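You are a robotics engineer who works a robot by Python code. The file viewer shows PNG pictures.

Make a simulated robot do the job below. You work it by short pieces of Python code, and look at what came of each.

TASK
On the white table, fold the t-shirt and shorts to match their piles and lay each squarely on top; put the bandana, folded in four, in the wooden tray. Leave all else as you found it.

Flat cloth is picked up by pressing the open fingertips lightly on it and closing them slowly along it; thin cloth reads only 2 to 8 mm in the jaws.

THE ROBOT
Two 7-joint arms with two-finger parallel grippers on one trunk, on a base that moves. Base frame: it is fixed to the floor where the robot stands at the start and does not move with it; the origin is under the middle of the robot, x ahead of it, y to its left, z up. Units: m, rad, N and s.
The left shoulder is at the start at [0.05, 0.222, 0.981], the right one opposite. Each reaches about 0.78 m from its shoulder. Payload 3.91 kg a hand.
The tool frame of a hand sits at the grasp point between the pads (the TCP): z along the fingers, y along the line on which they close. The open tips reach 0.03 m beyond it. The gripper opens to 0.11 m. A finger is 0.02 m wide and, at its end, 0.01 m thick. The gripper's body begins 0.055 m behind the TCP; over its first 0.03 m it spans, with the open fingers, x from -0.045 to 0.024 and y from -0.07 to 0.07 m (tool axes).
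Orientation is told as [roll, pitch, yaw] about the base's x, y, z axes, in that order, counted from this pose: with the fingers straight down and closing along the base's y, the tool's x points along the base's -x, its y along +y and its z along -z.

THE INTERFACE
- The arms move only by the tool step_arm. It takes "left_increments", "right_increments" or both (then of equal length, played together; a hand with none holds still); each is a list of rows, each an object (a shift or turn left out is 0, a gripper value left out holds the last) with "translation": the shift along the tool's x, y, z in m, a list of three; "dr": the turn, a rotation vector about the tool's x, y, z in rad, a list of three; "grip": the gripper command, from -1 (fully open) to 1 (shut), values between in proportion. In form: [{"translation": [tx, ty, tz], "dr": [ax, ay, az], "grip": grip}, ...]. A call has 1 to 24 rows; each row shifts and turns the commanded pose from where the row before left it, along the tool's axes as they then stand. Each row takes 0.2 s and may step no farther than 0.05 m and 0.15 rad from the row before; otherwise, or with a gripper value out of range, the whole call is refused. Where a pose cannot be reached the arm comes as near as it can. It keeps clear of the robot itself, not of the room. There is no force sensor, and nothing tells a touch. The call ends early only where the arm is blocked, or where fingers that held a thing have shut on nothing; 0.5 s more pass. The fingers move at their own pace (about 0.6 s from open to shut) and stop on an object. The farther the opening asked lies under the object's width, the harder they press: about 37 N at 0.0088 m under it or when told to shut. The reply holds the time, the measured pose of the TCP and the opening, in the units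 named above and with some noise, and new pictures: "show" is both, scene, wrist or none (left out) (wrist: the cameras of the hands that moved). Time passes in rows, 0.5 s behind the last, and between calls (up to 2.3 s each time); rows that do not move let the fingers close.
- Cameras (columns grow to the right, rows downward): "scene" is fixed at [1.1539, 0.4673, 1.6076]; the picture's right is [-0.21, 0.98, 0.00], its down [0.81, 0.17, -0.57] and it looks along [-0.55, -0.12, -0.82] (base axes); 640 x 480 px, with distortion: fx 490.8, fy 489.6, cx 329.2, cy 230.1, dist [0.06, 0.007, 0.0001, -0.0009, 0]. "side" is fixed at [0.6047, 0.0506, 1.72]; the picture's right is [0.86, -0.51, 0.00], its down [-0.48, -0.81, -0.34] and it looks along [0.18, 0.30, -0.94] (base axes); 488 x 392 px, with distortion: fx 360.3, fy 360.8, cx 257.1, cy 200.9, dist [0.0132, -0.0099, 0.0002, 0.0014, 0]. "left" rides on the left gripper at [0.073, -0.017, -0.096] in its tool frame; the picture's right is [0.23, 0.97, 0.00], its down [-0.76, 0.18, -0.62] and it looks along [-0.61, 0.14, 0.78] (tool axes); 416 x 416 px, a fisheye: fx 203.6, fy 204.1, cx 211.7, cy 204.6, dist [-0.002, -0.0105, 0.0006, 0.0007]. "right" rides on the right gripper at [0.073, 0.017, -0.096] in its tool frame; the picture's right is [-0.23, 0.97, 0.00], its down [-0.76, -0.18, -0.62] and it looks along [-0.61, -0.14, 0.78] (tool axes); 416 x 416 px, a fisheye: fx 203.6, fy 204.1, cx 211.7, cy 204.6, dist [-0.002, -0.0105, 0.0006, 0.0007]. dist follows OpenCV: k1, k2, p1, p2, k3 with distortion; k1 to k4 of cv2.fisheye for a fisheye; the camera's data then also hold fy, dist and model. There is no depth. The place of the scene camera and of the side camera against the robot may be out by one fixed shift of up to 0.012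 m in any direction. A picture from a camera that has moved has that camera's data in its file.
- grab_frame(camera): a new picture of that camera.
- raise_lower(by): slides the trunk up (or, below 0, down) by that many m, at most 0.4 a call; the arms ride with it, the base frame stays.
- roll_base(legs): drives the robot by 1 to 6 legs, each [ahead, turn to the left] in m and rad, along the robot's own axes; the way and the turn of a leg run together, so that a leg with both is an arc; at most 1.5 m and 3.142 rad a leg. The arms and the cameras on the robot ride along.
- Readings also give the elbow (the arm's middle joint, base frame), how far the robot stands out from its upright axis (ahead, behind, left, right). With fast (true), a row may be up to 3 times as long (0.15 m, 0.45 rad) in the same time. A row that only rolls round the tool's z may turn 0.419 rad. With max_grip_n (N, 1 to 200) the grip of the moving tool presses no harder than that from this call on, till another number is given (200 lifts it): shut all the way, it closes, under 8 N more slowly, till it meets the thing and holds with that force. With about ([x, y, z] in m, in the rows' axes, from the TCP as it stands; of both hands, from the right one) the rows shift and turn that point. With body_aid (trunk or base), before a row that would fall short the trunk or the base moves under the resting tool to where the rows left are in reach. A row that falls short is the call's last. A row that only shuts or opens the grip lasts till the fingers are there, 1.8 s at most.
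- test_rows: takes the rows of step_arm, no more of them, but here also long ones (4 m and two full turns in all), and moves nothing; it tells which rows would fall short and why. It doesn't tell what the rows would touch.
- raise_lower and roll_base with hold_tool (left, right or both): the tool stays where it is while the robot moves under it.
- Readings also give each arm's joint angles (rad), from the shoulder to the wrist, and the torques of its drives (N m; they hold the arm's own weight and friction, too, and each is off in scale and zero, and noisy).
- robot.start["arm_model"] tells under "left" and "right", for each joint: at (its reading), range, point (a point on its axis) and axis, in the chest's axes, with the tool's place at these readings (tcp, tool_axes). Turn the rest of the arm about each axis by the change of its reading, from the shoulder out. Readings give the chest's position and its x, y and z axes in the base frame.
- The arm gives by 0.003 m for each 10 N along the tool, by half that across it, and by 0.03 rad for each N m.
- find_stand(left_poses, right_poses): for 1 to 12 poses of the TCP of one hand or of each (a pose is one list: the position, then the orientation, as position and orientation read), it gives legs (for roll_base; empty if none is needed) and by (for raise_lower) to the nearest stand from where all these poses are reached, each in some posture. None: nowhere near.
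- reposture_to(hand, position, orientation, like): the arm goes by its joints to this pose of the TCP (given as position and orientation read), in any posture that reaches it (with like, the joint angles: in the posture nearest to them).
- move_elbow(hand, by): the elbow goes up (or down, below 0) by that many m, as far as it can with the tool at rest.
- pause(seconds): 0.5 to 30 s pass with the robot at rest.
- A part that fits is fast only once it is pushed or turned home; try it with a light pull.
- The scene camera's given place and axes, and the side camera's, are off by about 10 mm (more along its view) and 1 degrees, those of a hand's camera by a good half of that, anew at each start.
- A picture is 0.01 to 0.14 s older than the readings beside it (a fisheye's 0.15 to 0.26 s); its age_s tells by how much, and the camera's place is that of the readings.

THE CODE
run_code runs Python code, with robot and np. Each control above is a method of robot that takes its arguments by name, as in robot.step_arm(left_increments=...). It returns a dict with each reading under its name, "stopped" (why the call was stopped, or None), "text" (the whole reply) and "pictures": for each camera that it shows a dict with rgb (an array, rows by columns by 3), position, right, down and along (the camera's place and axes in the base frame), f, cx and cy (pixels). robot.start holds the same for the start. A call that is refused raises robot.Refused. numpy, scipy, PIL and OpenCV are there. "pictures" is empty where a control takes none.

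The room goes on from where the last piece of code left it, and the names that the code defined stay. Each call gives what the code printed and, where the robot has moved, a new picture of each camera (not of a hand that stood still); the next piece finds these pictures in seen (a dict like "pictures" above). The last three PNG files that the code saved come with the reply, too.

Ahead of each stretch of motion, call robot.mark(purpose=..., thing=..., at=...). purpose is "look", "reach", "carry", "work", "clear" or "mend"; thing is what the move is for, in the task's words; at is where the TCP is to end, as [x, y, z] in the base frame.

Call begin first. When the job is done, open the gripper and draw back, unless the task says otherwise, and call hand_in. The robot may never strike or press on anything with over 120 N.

Request:
begin()

```text
The code runs in /workdir/runs/start0.
time_s: 0.0
left_position: [0.2996, 0.3744, 1.0349]
left_orientation: [0.0, 0.0, 0.003]
left_gripper_width: 0.11
left_joint angles: [0.183, 2.136, 0.276, 1.869, 2.264, -1.803, 0.414]
left_joint torques: [4.1, 7.17, 3.95, -2.82, 0.05, -0.02, -0.03]
left_elbow: [0.039, 0.471, 1.146]
right_position: [0.3968, 0.0717, 0.9887]
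right_orientation: [0.0, 0.0, 0.0]
right_gripper_width: 0.11
right_joint angles: [2.086, -0.012, -1.567, 1.269, -1.075, 1.714, -1.822]
right_joint torques: [10.44, 3.69, 4.59, -1.97, 0.11, 0.2, 0.11]
right_elbow: [0.309, -0.199, 1.128]
trunk travel left (down, up): [-0.223, 0.259]
robot x, y, heading: [-0.0003, 0.0029, 0.003]
stands out: [0.44, 0.29, 0.54, 0.29]
chest position: [0.0, 0.0, 0.9814]
chest axes: [[1.0, 0.0, 0.0], [0.0, 1.0, 0.0], [0.0, 0.0, 1.0]]
at 0 s; pictures: scene, right, left, side
```

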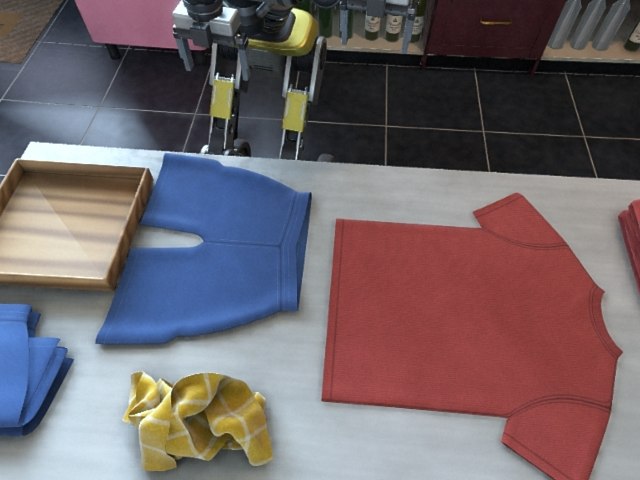

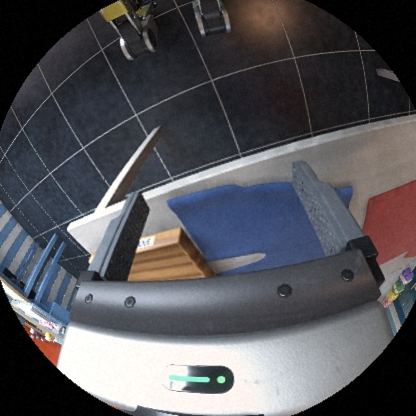

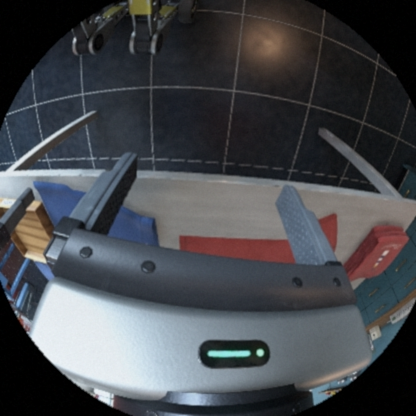

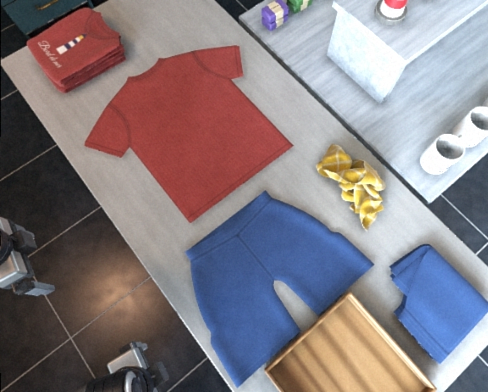

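```python
import cv2, json
from PIL import Image
s=robot.start
for k,v in s.items():
    if k not in('pictures','text'): print(k,v)
for c,p in s['pictures'].items():
    print(c,{k:(v if k!='rgb' else v.shape) for k,v in p.items()})
def up(img,box=None,sc=3,name='a.png'):
    im=Image.fromarray(img)
    if box: im=im.crop(box)
    im=im.resize((int(im.width*sc),int(im.height*sc)),Image.LANCZOS); im.save(name)
up(s['pictures']['scene']['rgb'],sc=2,name='scene.png')
up(s['pictures']['side']['rgb'],sc=3,name='side.png')
```

```text
stopped None
time_s 0.0
left_position [0.2996, 0.3744, 1.0349]
left_orientation [0.0, 0.0, 0.003]
left_gripper_width 0.11
left_joint angles [0.183, 2.136, 0.276, 1.869, 2.264, -1.803, 0.414]
left_joint torques [4.1, 7.17, 3.95, -2.82, 0.05, -0.02, -0.03]
left_elbow [0.039, 0.471, 1.146]
right_position [0.3968, 0.0717, 0.9887]
right_orientation [0.0, 0.0, 0.0]
right_gripper_width 0.11
right_joint angles [2.086, -0.012, -1.567, 1.269, -1.075, 1.714, -1.822]
right_joint torques [10.44, 3.69, 4.59, -1.97, 0.11, 0.2, 0.11]
right_elbow [0.309, -0.199, 1.128]
trunk travel left (down, up) [-0.223, 0.259]
robot x, y, heading [-0.0003, 0.0029, 0.003]
stands out [0.44, 0.29, 0.54, 0.29]
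chest position [0.0, 0.0, 0.9814]
chest axes [[1.0, 0.0, 0.0], [0.0, 1.0, 0.0], [0.0, 0.0, 1.0]]
arm_model {'left': {'at': [0.18361, 2.13611, 0.27629, 1.86837, 2.26299, -1.80275, 0.41277], 'range': [[-1.15192, 2.96706], [-0.40143, 2.56563], [-2.56563, 2.56563], [0.03491, 2.51327], [-2.86234, 2.86234], [-2.00713, 2.00713], [-3.00197, 3.00197]], 'point': [[0.05, 0.1578, 0.0], [0.05, 0.2222, 0.0], [0.0413, 0.2976, 0.047], [0.039, 0.4706, 0.1648], [0.1247, 0.4502, 0.1984], [0.2995, 0.3744, 0.2435], [0.2995, 0.3744, 0.1885]], 'axis': [[0.0, -1.0, 0.0], [0.9832, 0.0, 0.1826], [0.0978, -0.8444, -0.5266], [0.4166, 0.5153, -0.7489], [-0.8928, 0.3873, -0.2301], [-0.3979, -0.9174, -0.0004], [-0.0004, -0.0003, 1.0]], 'slides': [False, False, False, False, False, False, False], 'tcp': [0.2996, 0.3744, 0.0535], 'tool_axes': [[-1.0, -0.0036, -0.0004], [-0.0036, 1.0, 0.0003], [0.0004, 0.0003, -1.0]]}, 'right': {'at': [2.08532, -0.01187, -1.56678, 1.26903, -1.07582, 1.71444, -1.82282], 'range': [[-1.15192, 2.96706], [-0.40143, 2.56563], [-2.56563, 2.56563], [0.03491, 2.51327], [-2.86234, 2.86234], [-2.00713, 2.00713], [-3.00197, 3.00197]], 'point': [[0.05, -0.1578, 0.0], [0.05, -0.2222, 0.0], [0.1277, -0.2212, 0.0439], [0.3088, -0.1987, 0.1464], [0.3483, -0.1161, 0.1691], [0.3966, 0.0715, 0.1973], [0.3967, 0.0716, 0.1423]], 'axis': [[0.0, -1.0, 0.0], [0.492, 0.0, -0.8706], [0.8705, 0.0118, 0.492], [-0.492, -0.0041, 0.8706], [0.247, 0.9583, 0.1441], [-0.9683, 0.2496, -0.0005], [0.0007, 0.0007, -1.0]], 'slides': [False, False, False, False, False, False, False], 'tcp': [0.3968, 0.0717, 0.0073], 'tool_axes': [[-1.0, 0.0002, -0.0007], [0.0002, 1.0, 0.0007], [0.0007, 0.0007, -1.0]]}}
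scene {'position': array([1.1539, 0.4673, 1.6076]), 'right': array([-0.2058,  0.9786,  0.    ]), 'down': array([ 0.807 ,  0.1697, -0.5656]), 'along': array([-0.5535, -0.1164, -0.8247]), 'f': 490.8, 'cx': 329.2, 'cy': 230.1, 'fy': 489.6, 'dist': array([ 0.06  ,  0.007 ,  0.0001, -0.0009,  0.    ]), 'model': 'radial', 'age_s': 0.055, 'rgb': (480, 640, 3)}
right {'position': array([0.3247, 0.0891, 1.0841]), 'right': array([0.2281, 0.9736, 0.0014]), 'down': array([ 0.7606, -0.1791,  0.624 ]), 'along': array([ 0.6078, -0.1413, -0.7814]), 'f': 203.6, 'cx': 211.7, 'cy': 204.6, 'fy': 204.1, 'dist': array([-0.002 , -0.0105,  0.0006,  0.0007]), 'model': 'fisheye', 'age_s': 0.167, 'rgb': (416, 416, 3)}
left {'position': array([0.2269, 0.3572, 1.1302]), 'right': array([-2.299e-01,  9.732e-01,  2.000e-04]), 'down': array([0.7605, 0.1795, 0.624 ]), 'along': array([ 0.6072,  0.1436, -0.7815]), 'f': 203.6, 'cx': 211.7, 'cy': 204.6, 'fy': 204.1, 'dist': array([-0.002 , -0.0105,  0.0006,  0.0007]), 'model': 'fisheye', 'age_s': 0.202, 'rgb': (416, 416, 3)}
side {'position': array([0.6047, 0.0506, 1.72  ]), 'right': array([ 0.8578, -0.5139,  0.    ]), 'down': array([-0.4824, -0.8052, -0.3448]), 'along': array([ 0.1772,  0.2958, -0.9387]), 'f': 360.3, 'cx': 257.1, 'cy': 200.9, 'fy': 360.8, 'dist': array([ 0.0132, -0.0099,  0.0002,  0.0014,  0.    ]), 'model': 'radial', 'age_s': 0.033, 'rgb': (392, 488, 3)}
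at 0 s; pictures: scene.png, side.png
```

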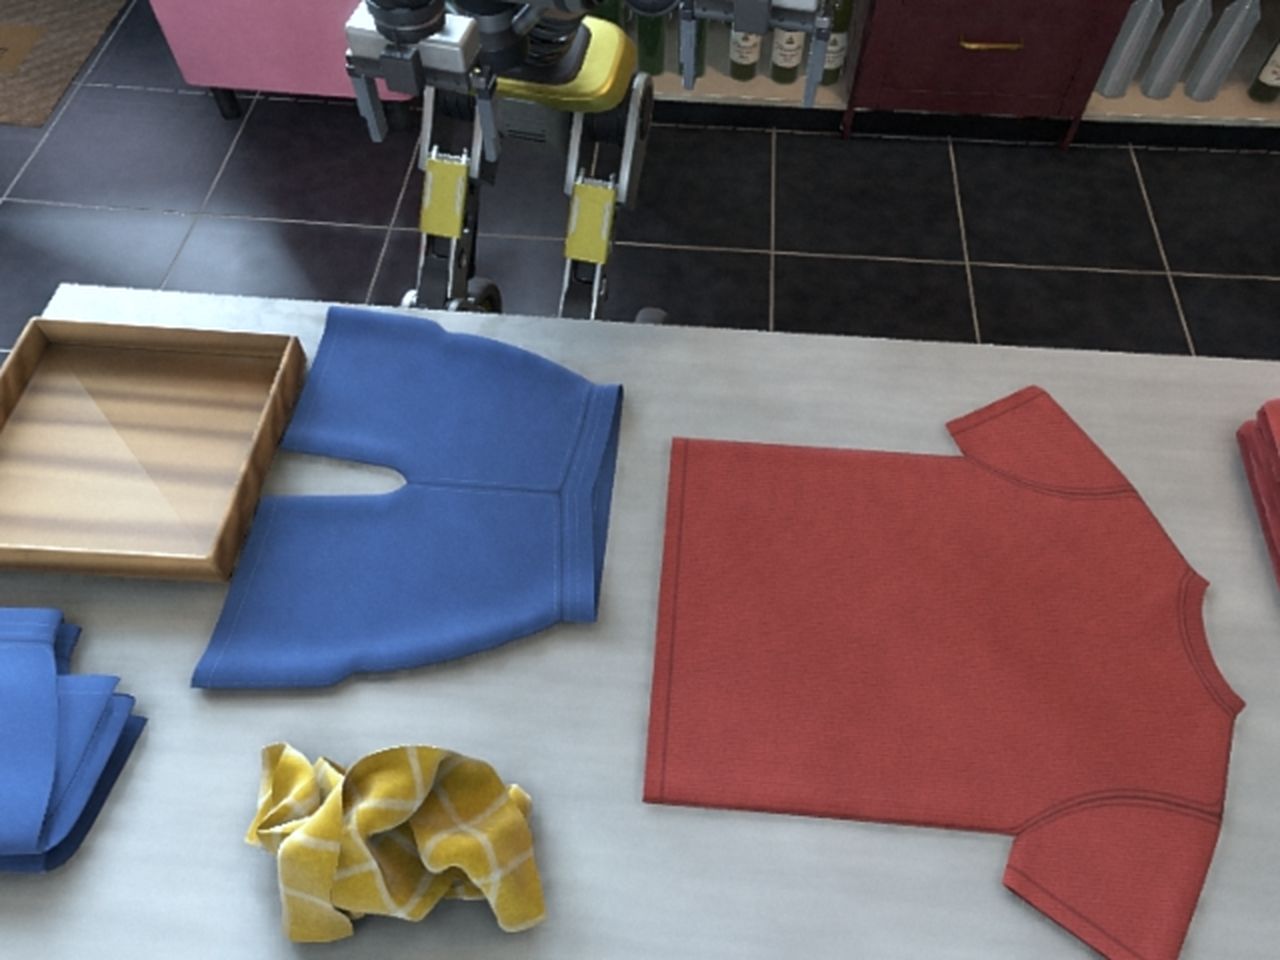

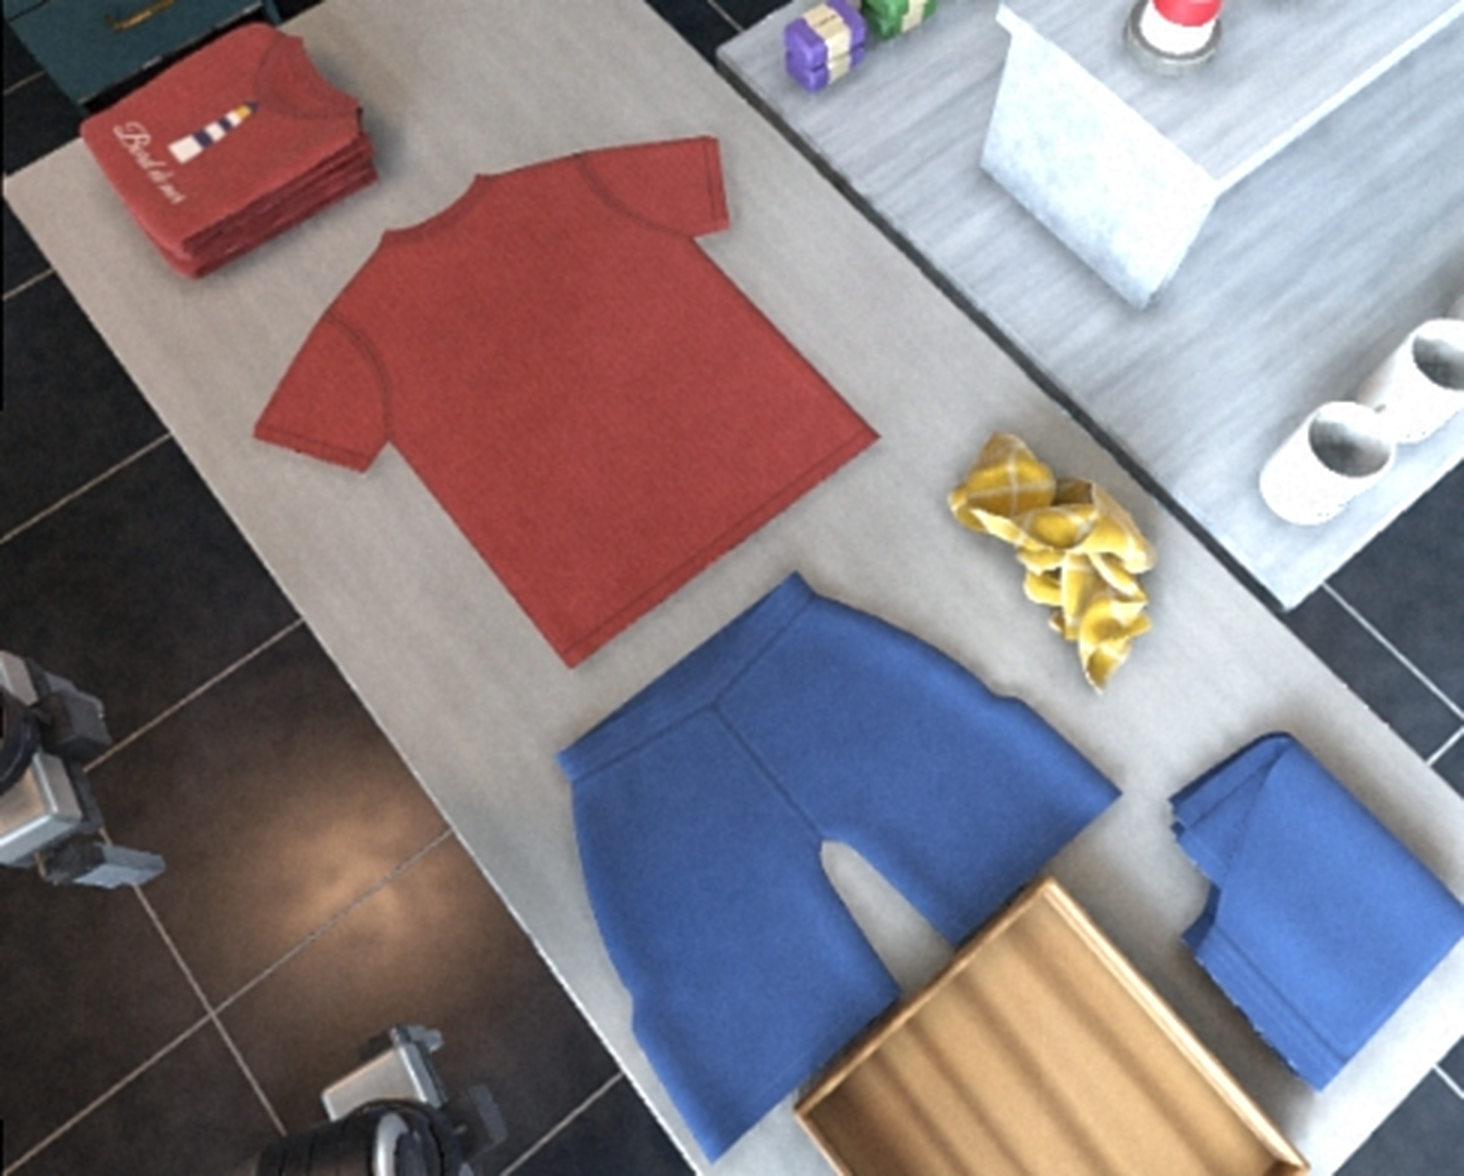

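```python
def Kof(p): return np.array([[p['f'],0,p['cx']],[0,p.get('fy',p['f']),p['cy']],[0,0,1.]])
def Rof(p):
    R=np.array([p['right'],p['down'],p['along']],float)
    U,_,V=np.linalg.svd(R); return U@V
def ray(p,uv):
    uv=np.array(uv,float).reshape(-1,1,2)
    if p['model']=='fisheye': n=cv2.fisheye.undistortPoints(uv,Kof(p),np.array(p['dist'],float))
    else: n=cv2.undistortPoints(uv,Kof(p),np.array(p['dist'],float))
    n=n.reshape(-1,2); d=np.c_[n,np.ones(len(n))]@Rof(p)
    return d/np.linalg.norm(d,axis=1,keepdims=True)
def proj(p,X):
    X=np.array(X,float).reshape(-1,3); c=(X-p['position'])@Rof(p).T
    if p['model']=='fisheye':
        r=np.hypot(c[:,0],c[:,1]); th=np.arctan2(r,c[:,2]); k=p['dist']
        td=th*(1+k[0]*th**2+k[1]*th**4+k[2]*th**6+k[3]*th**8)
        x=td*c[:,0]/np.maximum(r,1e-9); y=td*c[:,1]/np.maximum(r,1e-9)
    else:
        x=c[:,0]/c[:,2]; y=c[:,1]/c[:,2]; r2=x*x+y*y; k1,k2,p1,p2,k3=p['dist']
        g=1+k1*r2+k2*r2**2+k3*r2**3
        x,y=x*g+2*p1*x*y+p2*(r2+2*x*x), y*g+p1*(r2+2*y*y)+2*p2*x*y
    return np.c_[p['f']*x+p['cx'],p.get('fy',p['f'])*y+p['cy']]
def onz(p,uv,z):
    d=ray(p,uv); t=(z-p['position'][2])/d[:,2]; return p['position']+d*t[:,None]
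def tri(obs):
    A=np.zeros((3,3));b=np.zeros(3);L=[]
    for p,uv in obs:
        d=ray(p,uv)[0];M=np.eye(3)-np.outer(d,d);A+=M;b+=M@p['position'];L.append((M,p['position']))
    X=np.linalg.solve(A,b); return X,max(np.linalg.norm(M@(X-o)) for M,o in L)
P0=s['pictures']
cor={'hemN':((673,437),(572,668)),'hemF':((644,801),(880,436)),'pitN':((963,457),(390,438)),'pitF':((1015,835),(693,238)),
'slNb':((947,425),(364,473)),'slNt':((1036,385),(254,436)),'colN':((1209,583),(385,232)),'colF':((1245,707),(477,175)),'slFb':((1004,882),(729,228)),
'wN':((622,385),(558,752)),'wF':((597,621),(797,572)),'legF':((192,686),(1122,795)),'legN':((329,307),(712,1162)),'crotch':((407,483),(826,840)),
'tray1':((217,560),(1050,880)),'tray2':((297,338),(797,1108))}
for k,(a,b) in cor.items():
    X,e=tri([(P0['scene'],(np.array(a)+.5)/2-.5),(P0['side'],(np.array(b)+.5)/3-.5)]); print(k,X.round(3),round(e,4))
up(P0['right']['rgb'],sc=3,name='r.png');up(P0['left']['rgb'],sc=3,name='l.png')
```

```text
hemN [0.597 0.367 0.827] 0.0033
hemF [0.945 0.416 0.834] 0.0047
pitN [0.556 0.65  0.823] 0.0081
pitF [0.907 0.696 0.832] 0.0078
slNb [0.519 0.632 0.821] 0.0064
slNt [0.447 0.72  0.82 ] 0.0078
colN [0.647 0.866 0.822] 0.0097
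colF [0.758 0.883 0.821] 0.0107
slFb [0.943 0.687 0.834] 0.0074
wN [0.553 0.305 0.839] 0.0024
wF [0.807 0.342 0.833] 0.0024
legF [0.931 0.038 0.84 ] 0.0025
legN [ 0.512 -0.022  0.835] 0.0025
crotch [0.706 0.132 0.832] 0.0014
tray1 [0.833 0.017 0.865] 0.0005
tray2 [ 0.583 -0.02   0.864] 0.0005
at 0 s; pictures: r.png, l.png
```

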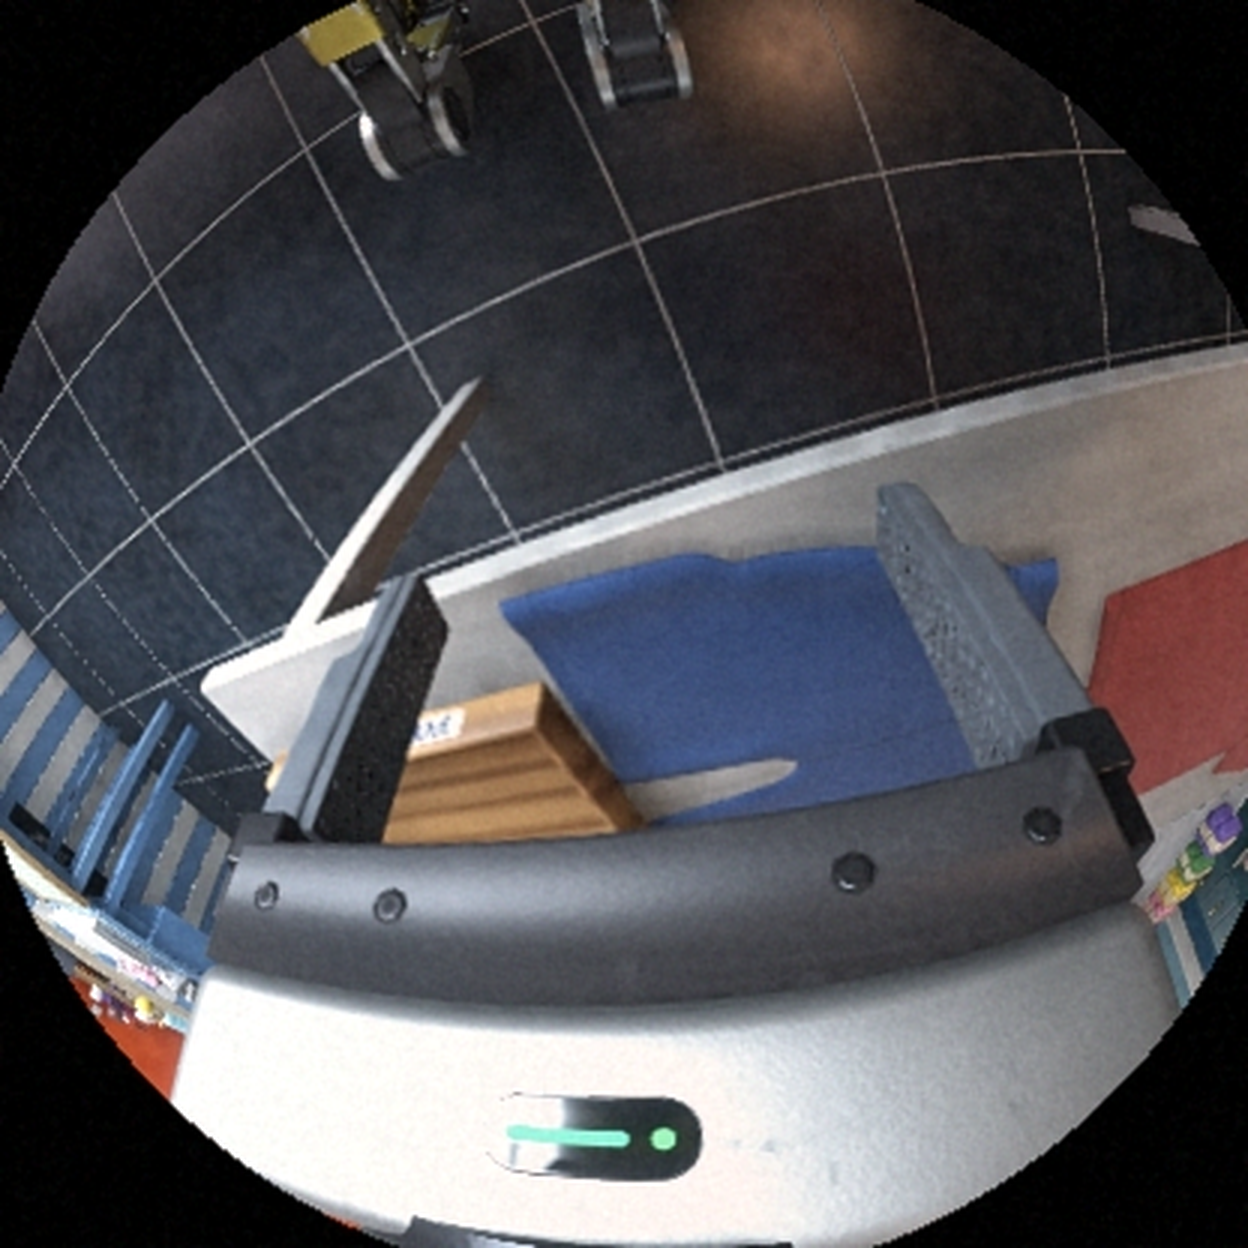

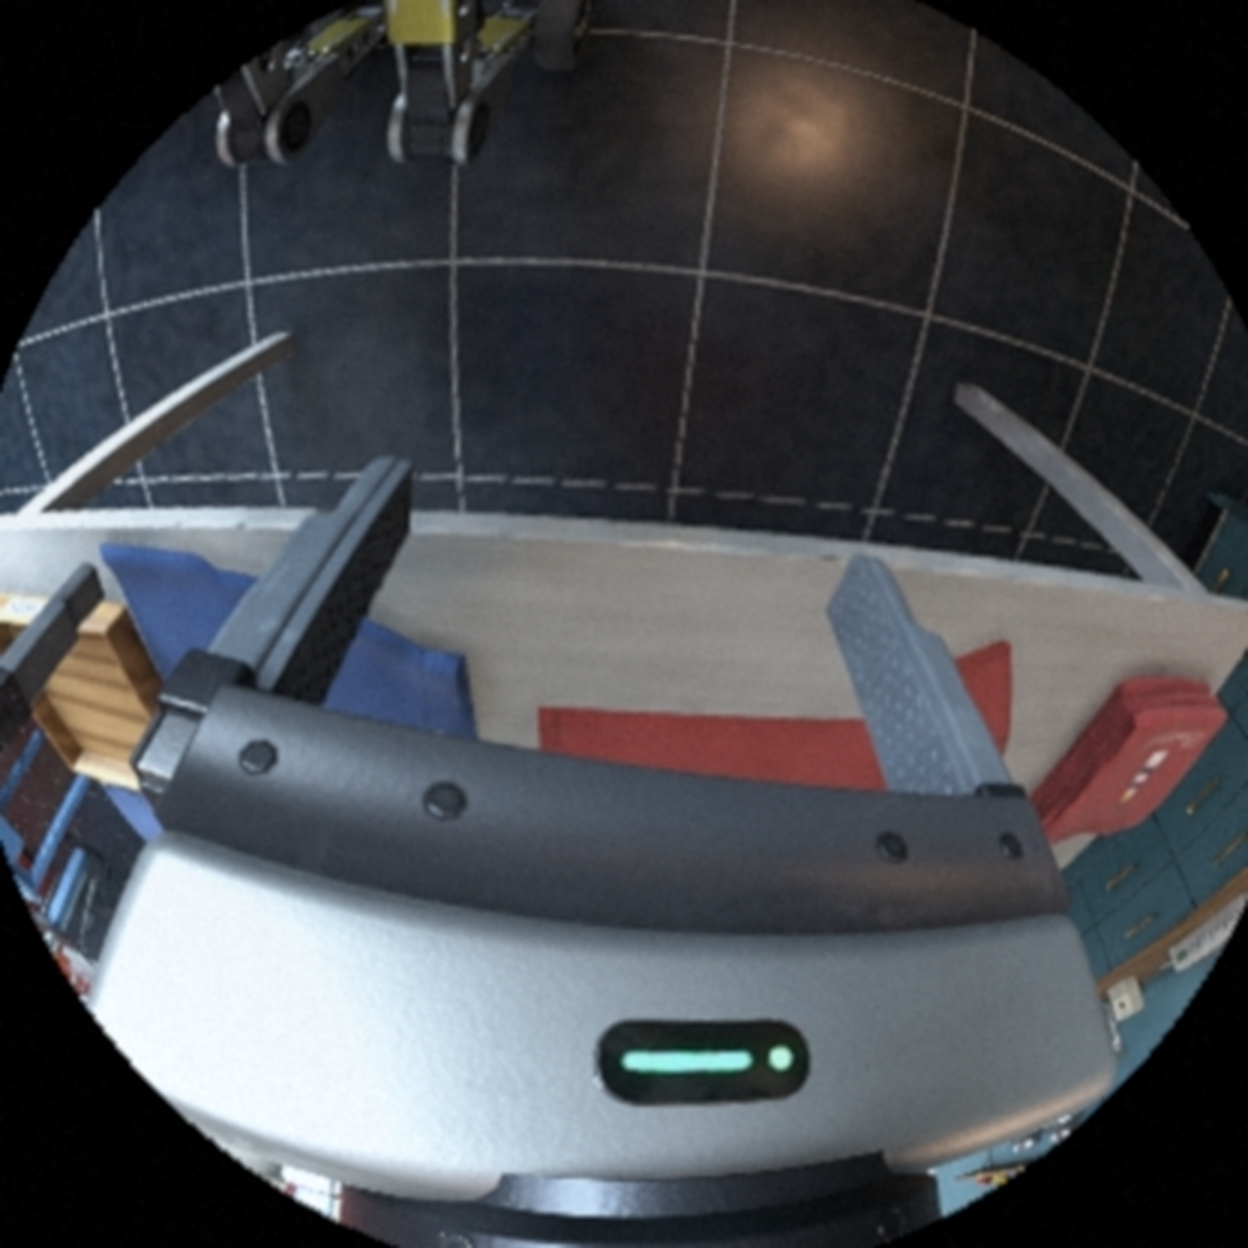

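```python
def px(a,sc): return (np.array(a,float)+.5)/sc-.5
for c,sc,L in [('scene',2,[(774,256),(963,264),(1168,273),(204,213),(77,85),(398,229)]),('side',3,[(213,1016)]),('right',3,[(637,242),(882,173),(1081,152),(411,346),(251,444),(306,151),(156,277)]),('left',3,[(455,261),(702,272),(929,317),(249,283),(107,316),(731,43),(967,106),(1090,371)])]:
    for a in L: print(c,a,onz(P0[c],[px(a,sc)],0)[0].round(3))
def topdown(p,z,x0=0.35,x1=1.2,y0=-0.45,y1=1.3,res=0.00125,grid=True):
    # picture: up = +x, left = +y (the robot's view)
    xs=np.arange(x1,x0,-res); ys=np.arange(y1,y0,-res)
    XX,YY=np.meshgrid(xs,ys,indexing='ij')
    X=np.c_[XX.ravel(),YY.ravel(),np.full(XX.size,z)]
    uv=proj(p,X).astype(np.float32).reshape(XX.shape+(2,))
    im=cv2.remap(p['rgb'],uv[...,0],uv[...,1],cv2.INTER_CUBIC)
    if grid:
        ov=im.copy()
        for x in np.arange(np.ceil(x0*10)/10,x1,0.1):
            r=int(round((x1-x)/res)); cv2.line(ov,(0,r),(im.shape[1],r),(0,255,0),1); cv2.putText(im,'%.1f'%x,(2,r-2),0,0.45,(255,255,0),1); cv2.putText(ov,'%.1f'%x,(2,r-2),0,0.45,(255,255,0),1)
        for y in np.arange(np.ceil(y0*10)/10,y1,0.1):
            c=int(round((y1-y)/res)); cv2.line(ov,(c,0),(c,im.shape[0]),(0,255,0),1); cv2.putText(im,'%.1f'%y,(c+2,12),0,0.45,(255,255,0),1); cv2.putText(ov,'%.1f'%y,(c+2,12),0,0.45,(255,255,0),1)
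        im=cv2.addWeighted(im,0.7,ov,0.3,0)
    return im
Image.fromarray(topdown(P0['side'],0.83)).save('td_side.png')
Image.fromarray(topdown(P0['scene'],0.83)).save('td_scene.png')
```

```text
scene (774, 256) [-0.542  0.382  0.   ]
scene (963, 264) [-0.602  0.808  0.   ]
scene (1168, 273) [-0.661  1.252  0.   ]
scene (204, 213) [-0.398 -0.952  0.   ]
scene (77, 85) [-0.772 -1.475  0.   ]
scene (398, 229) [-0.446 -0.495  0.   ]
side (213, 1016) [-0.118  0.461  0.   ]
right (637, 242) [0.393 0.076 0.   ]
right (882, 173) [0.326 0.522 0.   ]
right (1081, 152) [0.261 0.982 0.   ]
right (411, 346) [ 0.46  -0.365  0.   ]
right (251, 444) [ 0.522 -0.806  0.   ]
right (306, 151) [ 0.017 -0.436  0.   ]
right (156, 277) [ 0.074 -0.869  0.   ]
left (455, 261) [0.388 0.06  0.   ]
left (702, 272) [0.322 0.5   0.   ]
left (929, 317) [0.259 0.947 0.   ]
left (249, 283) [ 0.457 -0.385  0.   ]
left (107, 316) [ 0.526 -0.834  0.   ]
left (731, 43) [-0.121  0.439  0.   ]
left (967, 106) [-0.189  0.881  0.   ]
left (1090, 371) [0.196 1.391 0.   ]
at 0 s; pictures: td_side.png, td_scene.png
```

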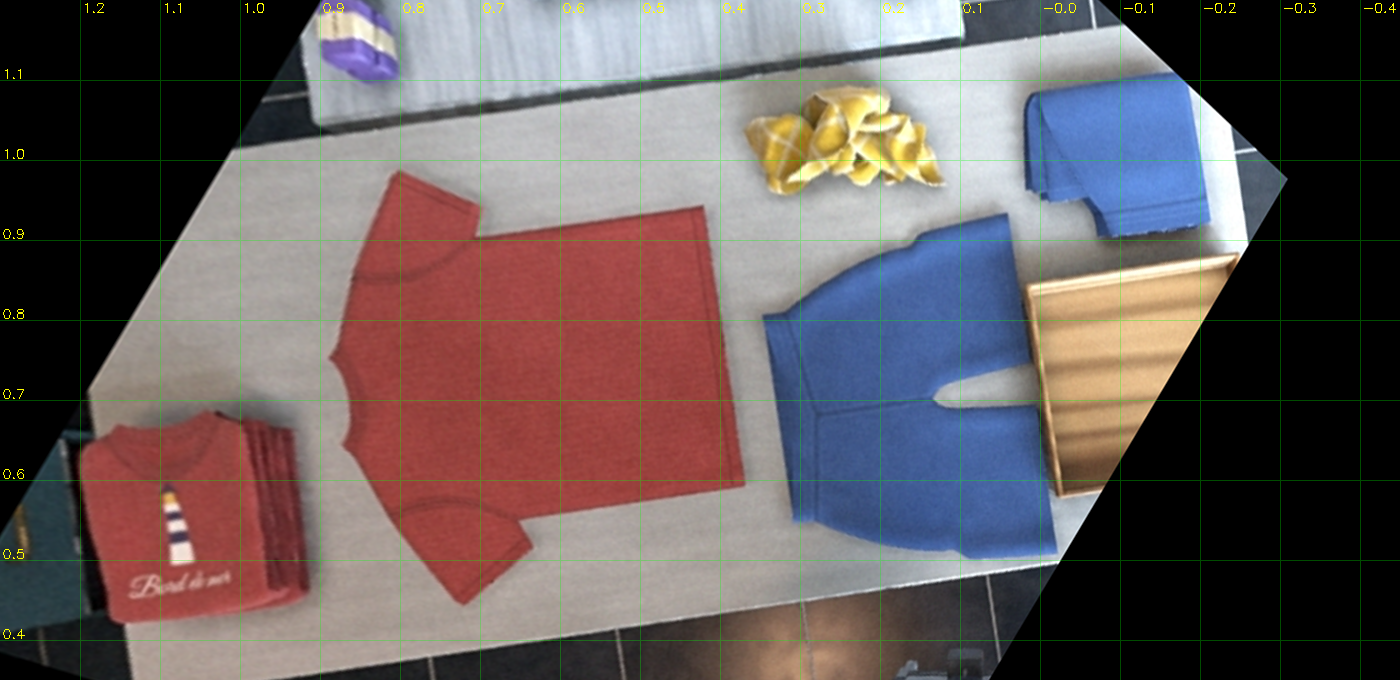

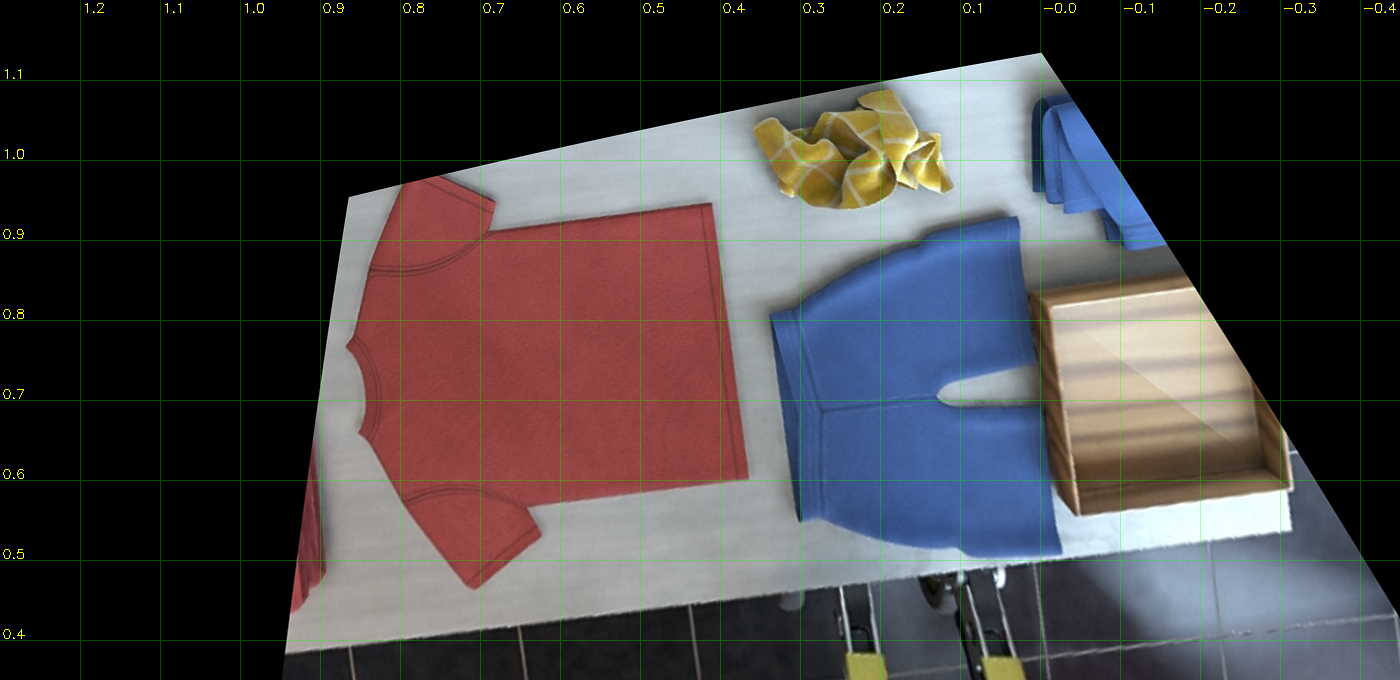

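```python
from scipy.optimize import least_squares
from scipy.spatial.transform import Rotation as Rot
obs=[] # cam, point, uv
for k,(a,b) in cor.items():
    obs.append(('scene',k,px(a,2))); obs.append(('side',k,px(b,3)))
for k,a in {'legN':(500,604),'wN':(1057,561),'hemN':(1106,597),'crotch':(798,765),'tray2':(541,684),'tc':(200,686)}.items(): obs.append(('right',k,px(a,3)))
for k,a in {'legN':(101,545),'wN':(464,654),'hemN':(539,709),'slNt':(1007,641)}.items(): obs.append(('left',k,px(a,3)))
obs.append(('scene','tc',px((61,284),2)))
fl=[('right',(637,242),(0,0)),('right',(882,173),(0,1)),('right',(1081,152),(0,2)),('right',(411,346),(0,-1)),('right',(251,444),(0,-2)),('right',(306,151),(-1,-1)),('right',(156,277),(-1,-2)),
('left',(455,261),(0,0)),('left',(702,272),(0,1)),('left',(929,317),(0,2)),('left',(249,283),(0,-1)),('left',(107,316),(0,-2)),('left',(731,43),(-1,1)),('left',(967,106),(-1,2)),('left',(1090,371),(0,3)),
('side',(213,1016),(-1,1)),('scene',(774,256),(-2,1)),('scene',(963,264),(-2,2)),('scene',(1168,273),(-2,3)),('scene',(204,213),(-2,-2)),('scene',(77,85),(-3,-3))]
SC={'scene':2,'side':3,'left':3,'right':3}
cams=['scene','side','left','right']
names=sorted({o[1] for o in obs})
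def adj(p,d):
    # d: shift (3) and turn (3) in the camera's own axes
    q=dict(p); R=Rof(p); q['position']=np.array(p['position'])+d[:3]@R
    R2=Rot.from_rotvec(d[3:]).as_matrix().T@R; q['right'],q['down'],q['along']=R2; return q
X0=np.array([tri([(P0[c],uv) for c,k,uv in obs if k==n])[0] for n in names])
flat=['hemN','hemF','pitN','pitF','slNb','slNt','colN','colF','slFb']
def res(v):
    D=v[:24].reshape(4,6); g=v[24:28]; zt=v[28]; X=v[29:].reshape(-1,3)
    C={c:adj(P0[c],D[i]) for i,c in enumerate(cams)}; r=[]
    for c,k,uv in obs: r+=list((proj(C[c],X[names.index(k)])[0]-uv)/0.7)
    for c,a,(i,j) in fl:
        cs,sn=np.cos(g[2]),np.sin(g[2]); P=[g[0]+g[3]*(i*cs-j*sn),g[1]+g[3]*(i*sn+j*cs),0]
        r+=list((proj(C[c],P)[0]-px(a,SC[c]))/0.7)
    for k in flat: r.append((X[names.index(k),2]-zt-0.003)/0.0015)
    r.append((X[names.index('tc'),2]-zt)/0.002)
    for i,c in enumerate(cams):
        sp,sr=(0.009,0.012) if i<2 else (0.004,0.007)
        r+=list(D[i,:3]/sp)+list(D[i,3:]/sr)
    return np.array(r)
v0=np.r_[np.zeros(24),0.39,0.065,0.14,0.45,0.83,X0.ravel()]
sol=least_squares(res,v0,loss='soft_l1'); v=sol.x
print(v[:24].reshape(4,6).round(4),v[24:29].round(4),sol.cost)
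cov=np.linalg.inv(sol.jac.T@sol.jac); print('sd z',np.sqrt(cov[28,28]))
for n,X in zip(names,v[29:].reshape(-1,3)): print(n,X.round(3))
r=res(v)
for i,o in enumerate(obs):
    if np.abs(r[2*i:2*i+2]).max()>1.5: print(o[:2],r[2*i:2*i+2]*0.7)
print((r[2*len(obs):2*len(obs)+2*len(fl)]*0.7).round(1))
CAL={c:v[6*i:6*i+6] for i,c in enumerate(cams)}
```

```text
[[-0.0021  0.0157 -0.0075  0.0073  0.0048 -0.0176]
 [-0.0018  0.0027  0.0012 -0.0099  0.0053  0.0012]
 [-0.0004  0.0015 -0.001  -0.0016  0.0028  0.0017]
 [-0.0001 -0.0052  0.0007 -0.0043 -0.0065 -0.01  ]] [0.3913 0.064  0.1481 0.4491 0.8001] 43.22606779059895
sd z 0.0033350760551084523
colF [0.757 0.892 0.802]
colN [0.643 0.875 0.803]
crotch [0.705 0.125 0.804]
hemF [0.949 0.419 0.803]
hemN [0.593 0.366 0.804]
legF [0.938 0.028 0.804]
legN [ 0.508 -0.036  0.809]
pitF [0.909 0.707 0.803]
pitN [0.55  0.654 0.803]
slFb [0.946 0.699 0.803]
slNb [0.513 0.635 0.803]
slNt [0.44  0.723 0.804]
tc [ 0.537 -0.334  0.799]
tray1 [0.835 0.006 0.831]
tray2 [ 0.577 -0.034  0.82 ]
wF [0.807 0.342 0.804]
wN [0.546 0.303 0.812]
('side', 'legN') [2.30532456 0.04548039]
('side', 'tray1') [-1.27761661 -0.17924823]
('scene', 'tray2') [2.43128794 3.73865882]
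('right', 'tray2') [-0.62132456  4.67920156]
('left', 'wN') [-0.41048346  1.5526978 ]
[-0.   0.1  0.4  0.4 -0.6  0.3 -0.5 -0.3 -0.1 -0.1  0.4 -0.8  0.1  0.9
  0.   0.3  0.7  0.3 -0.  -0.3  0.1 -0.2  0.3 -0.5 -0.1  0.1 -0.1  0.5
 -0.1 -0.8  0.   0.2 -1.2 -1.6  1.8 -0.2 -0.1  0.3 -3.4  1.2  0.5 -0.3]
at 0 s; pictures: none, as the robot has not moved
```

```python
obs=[o for o in obs if o[1]!='tray2' or o[0]=='side']+[('scene','tray2',px((297,336),2))]
sol=least_squares(res,v,loss='cauchy'); v=sol.x
print(v[:24].reshape(4,6).round(4),v[24:29].round(4),sol.cost)
for n,X in zip(names,v[29:].reshape(-1,3)): print(n,X.round(3))
CAL={c:v[6*i:6*i+6] for i,c in enumerate(cams)}
def cal(c,p): return adj(p,CAL[c])
C0={c:cal(c,P0[c]) for c in cams}
ZT=0.80
print(onz(C0['side'],px([(3,185),(300,620),(700,1170),(450,830)],3),ZT))
print(onz(C0['scene'],px([(61,284),(640,322),(1279,360)],2),ZT))
up(P0['side']['rgb'],box=(15,0,140,105),sc=9,name='a.png')
up(P0['side']['rgb'],box=(375,230,488,375),sc=8,name='b.png')
up(P0['scene']['rgb'],box=(0,290,100,450),sc=7,name='c.png')
```

```text
[[-0.002   0.0146 -0.0058  0.0076  0.0044 -0.0177]
 [-0.0009  0.0024  0.0023 -0.0107  0.0038 -0.0003]
 [-0.0007  0.0008 -0.0012 -0.001   0.0031  0.001 ]
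 [ 0.0008 -0.006   0.0004 -0.0044 -0.0078 -0.0108]] [0.3904 0.0629 0.1491 0.4493 0.8005] 20.007652184472505
colF [0.756 0.89  0.803]
colN [0.641 0.873 0.803]
crotch [0.704 0.125 0.805]
hemF [0.948 0.418 0.803]
hemN [0.592 0.365 0.804]
legF [0.937 0.028 0.806]
legN [ 0.508 -0.035  0.809]
pitF [0.907 0.706 0.804]
pitN [0.549 0.653 0.804]
slFb [0.944 0.698 0.804]
slNb [0.512 0.634 0.803]
slNt [0.439 0.722 0.804]
tc [ 0.536 -0.334  0.8  ]
tray1 [0.834 0.007 0.832]
tray2 [ 0.579 -0.032  0.84 ]
wF [0.806 0.342 0.805]
wN [0.544 0.303 0.813]
[[ 0.32498834  1.13289101  0.8       ]
 [ 0.40364606  0.53099561  0.8       ]
 [ 0.49260871 -0.03392555  0.8       ]
 [ 0.43901037  0.29395982  0.8       ]]
[[ 0.53733136 -0.33346636  0.8       ]
 [ 0.44162408  0.29614308  0.8       ]
 [ 0.34296311  0.97010991  0.8       ]]
at 0 s; pictures: a.png, b.png, c.png
```

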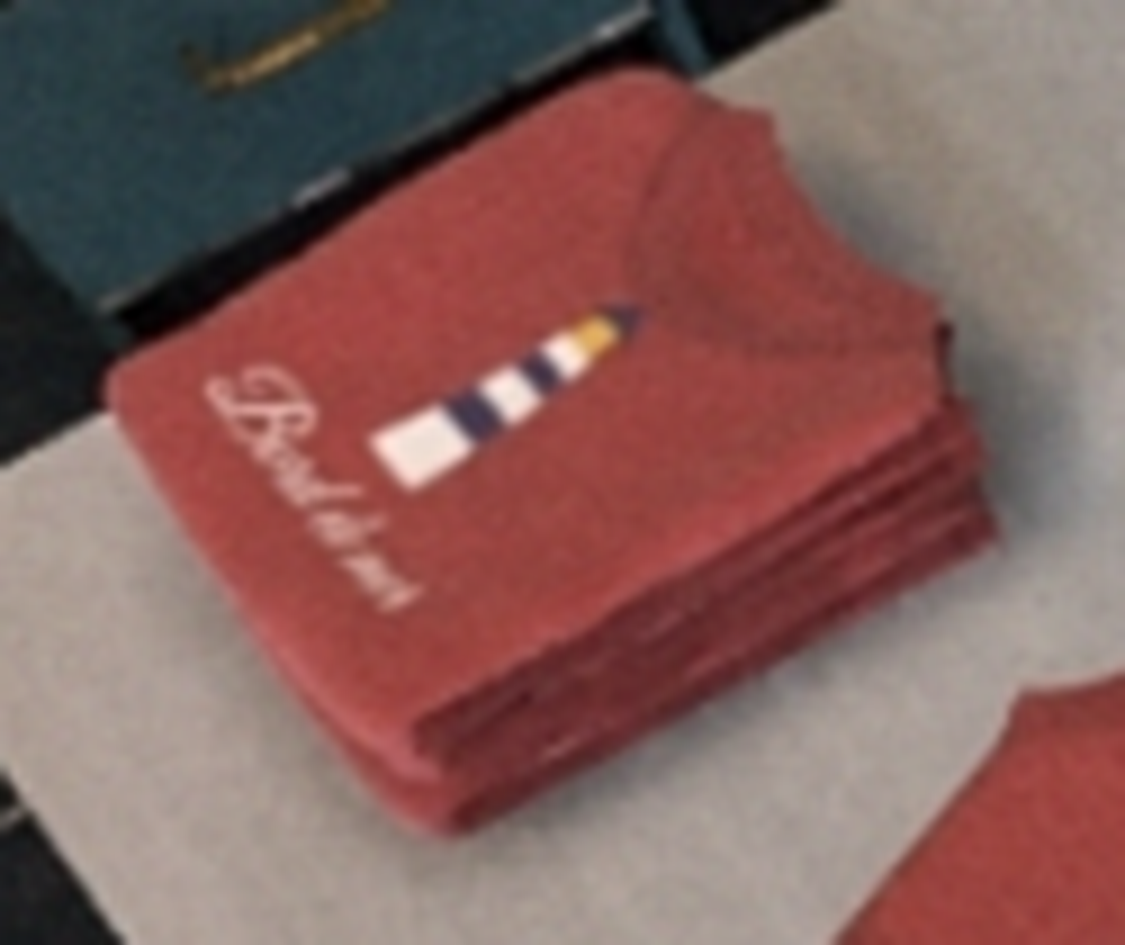

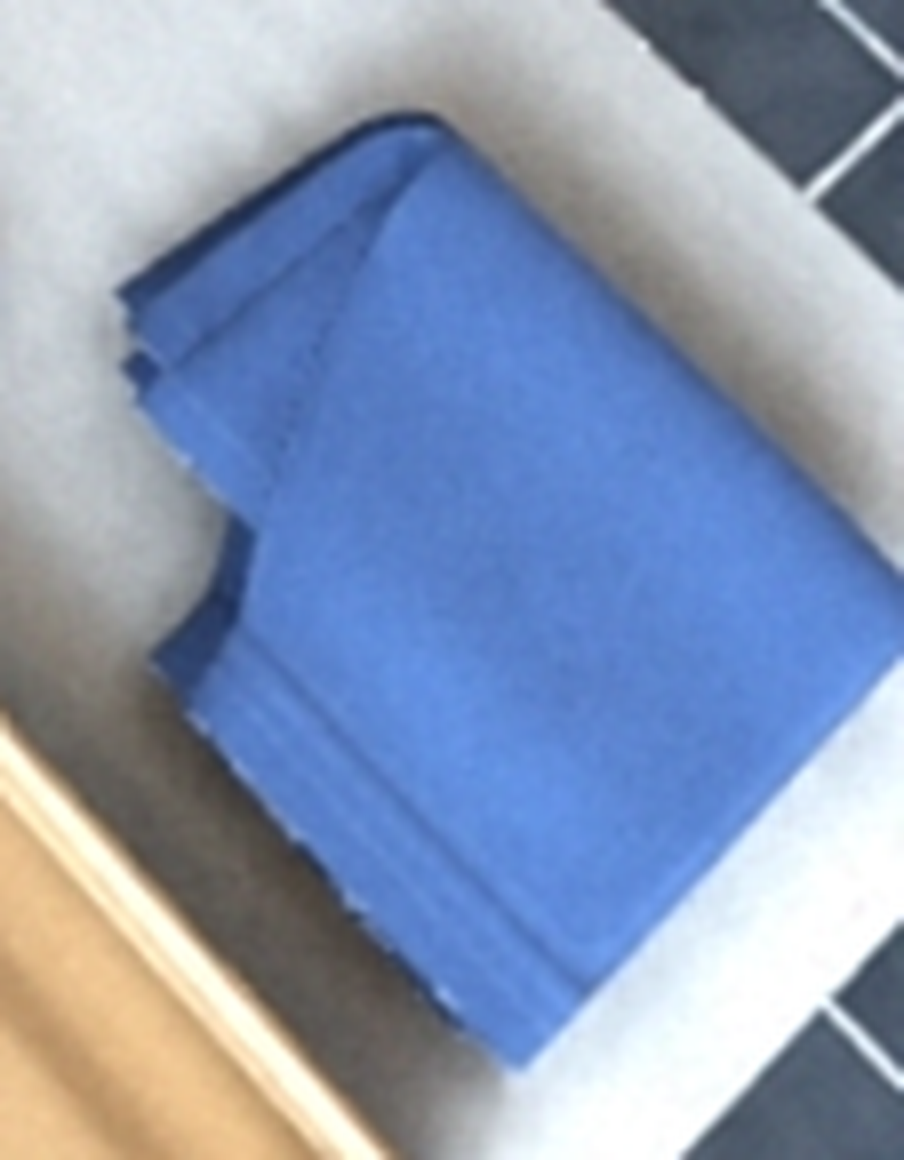

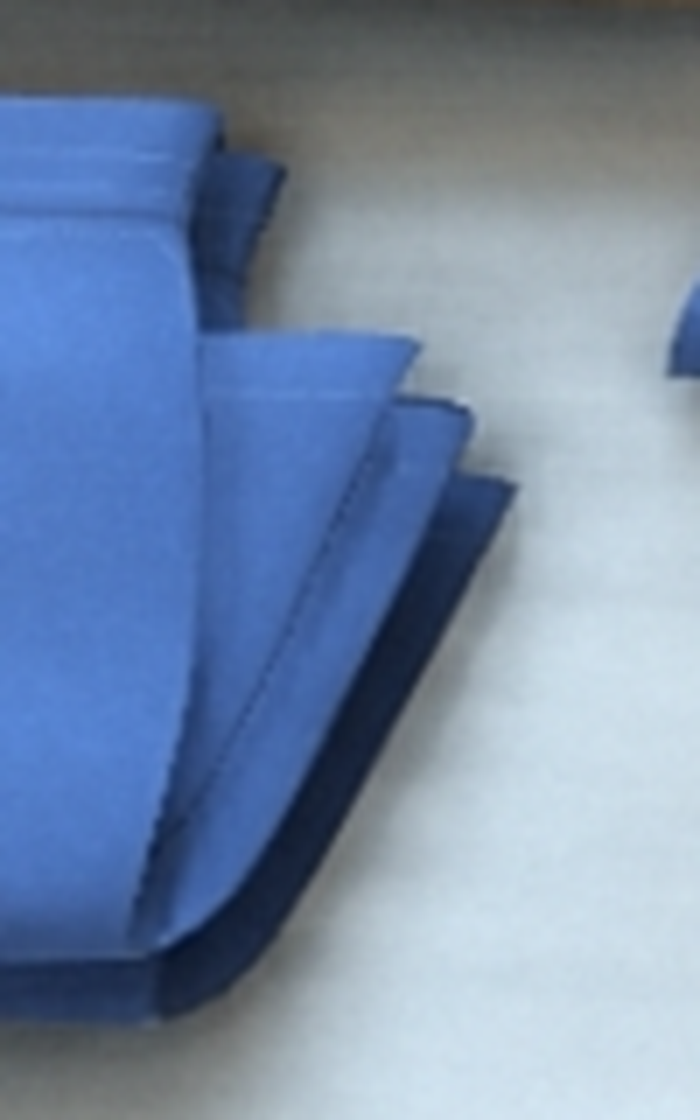

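```python
TH=0.1487
RT=Rot.from_euler('z',TH).as_matrix()
def T2B(p): return np.array(p,float)@RT.T
def B2T(p): return np.array(p,float)@RT
def td(p,z=ZT+0.003,u0=0.42,u1=1.22,w0=-0.5,w1=1.15,res=0.00125,grid=0.1,marks=()):
    us=np.arange(u1,u0,-res); ws=np.arange(w1,w0,-res)
    UU,WW=np.meshgrid(us,ws,indexing='ij')
    X=T2B(np.c_[UU.ravel(),WW.ravel(),np.full(UU.size,z)])
    uv=proj(p,X).astype(np.float32).reshape(UU.shape+(2,))
    im=cv2.remap(p['rgb'],uv[...,0],uv[...,1],cv2.INTER_CUBIC)
    if grid:
        ov=im.copy()
        for x in np.arange(np.ceil(u0/grid-1e-6)*grid,u1,grid):
            r=int(round((u1-x)/res)); cv2.line(ov,(0,r),(im.shape[1],r),(0,255,0),1)
        for y in np.arange(np.ceil(w0/grid-1e-6)*grid,w1,grid):
            c=int(round((w1-y)/res)); cv2.line(ov,(c,0),(c,im.shape[0]),(0,255,0),1)
        im=cv2.addWeighted(im,0.72,ov,0.28,0)
        for x in np.arange(np.ceil(u0/grid-1e-6)*grid,u1,grid):
            r=int(round((u1-x)/res)); cv2.putText(im,'%.2f'%x,(2,r-2),0,0.45,(255,0,255),1)
        for y in np.arange(np.ceil(w0/grid-1e-6)*grid,w1,grid):
            c=int(round((w1-y)/res)); cv2.putText(im,'%.2f'%y,(c+2,12),0,0.45,(255,0,255),1)
    for m in marks: cv2.circle(im,(int((w1-m[1])/res),int((u1-m[0])/res)),4,(0,255,255),1)
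    return im
def save(im,n): Image.fromarray(im).save(n)
save(td(C0['side']),'a.png'); save(td(C0['scene']),'b.png')
for n,X in zip(names,v[29:].reshape(-1,3)): print(n,B2T(X).round(3))
def pc(a,box,sc): return px(a,sc)+np.array(box)
# shorts pile
for n,a,b in [('waist top',(188,712),(218,103)),('hem upper',(135,392),(420,342)),('hem mid',(130,325),(470,408)),('hem low',(116,293),(518,486)),('waist low',(150,657),(286,168)),('fold',(455,140),(135,950))]:
    X,e=tri([(C0['side'],pc(a,(375,230),8)),(C0['scene'],pc(b,(0,290),7))]); print(n,B2T(X).round(3),round(e,4))
up(P0['left']['rgb'],box=(330,200,416,300),sc=10,name='c.png')
```

```text
colF [0.879 0.769 0.803]
colN [0.763 0.769 0.803]
crotch [0.715 0.02  0.805]
hemF [0.999 0.273 0.803]
hemN [0.639 0.273 0.804]
legF [ 0.931 -0.111  0.806]
legN [ 0.497 -0.11   0.809]
pitF [1.001 0.564 0.804]
pitN [0.639 0.564 0.804]
slFb [1.037 0.55  0.804]
slNb [0.6   0.551 0.803]
slNt [0.541 0.649 0.804]
tc [ 0.481 -0.41   0.8  ]
tray1 [ 0.826 -0.117  0.832]
tray2 [ 0.568 -0.117  0.84 ]
wF [0.848 0.219 0.805]
wN [0.583 0.219 0.813]
waist top [ 0.877 -0.233  0.824] 0.0009
hem upper [ 0.934 -0.161  0.824] 0.0006
hem mid [ 0.948 -0.146  0.822] 0.0001
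hem low [ 0.959 -0.138  0.803] 0.0001
waist low [ 0.886 -0.22   0.808] 0.0002
fold [ 1.068 -0.169  0.822] 0.0017
at 0 s; pictures: a.png, b.png, c.png
```

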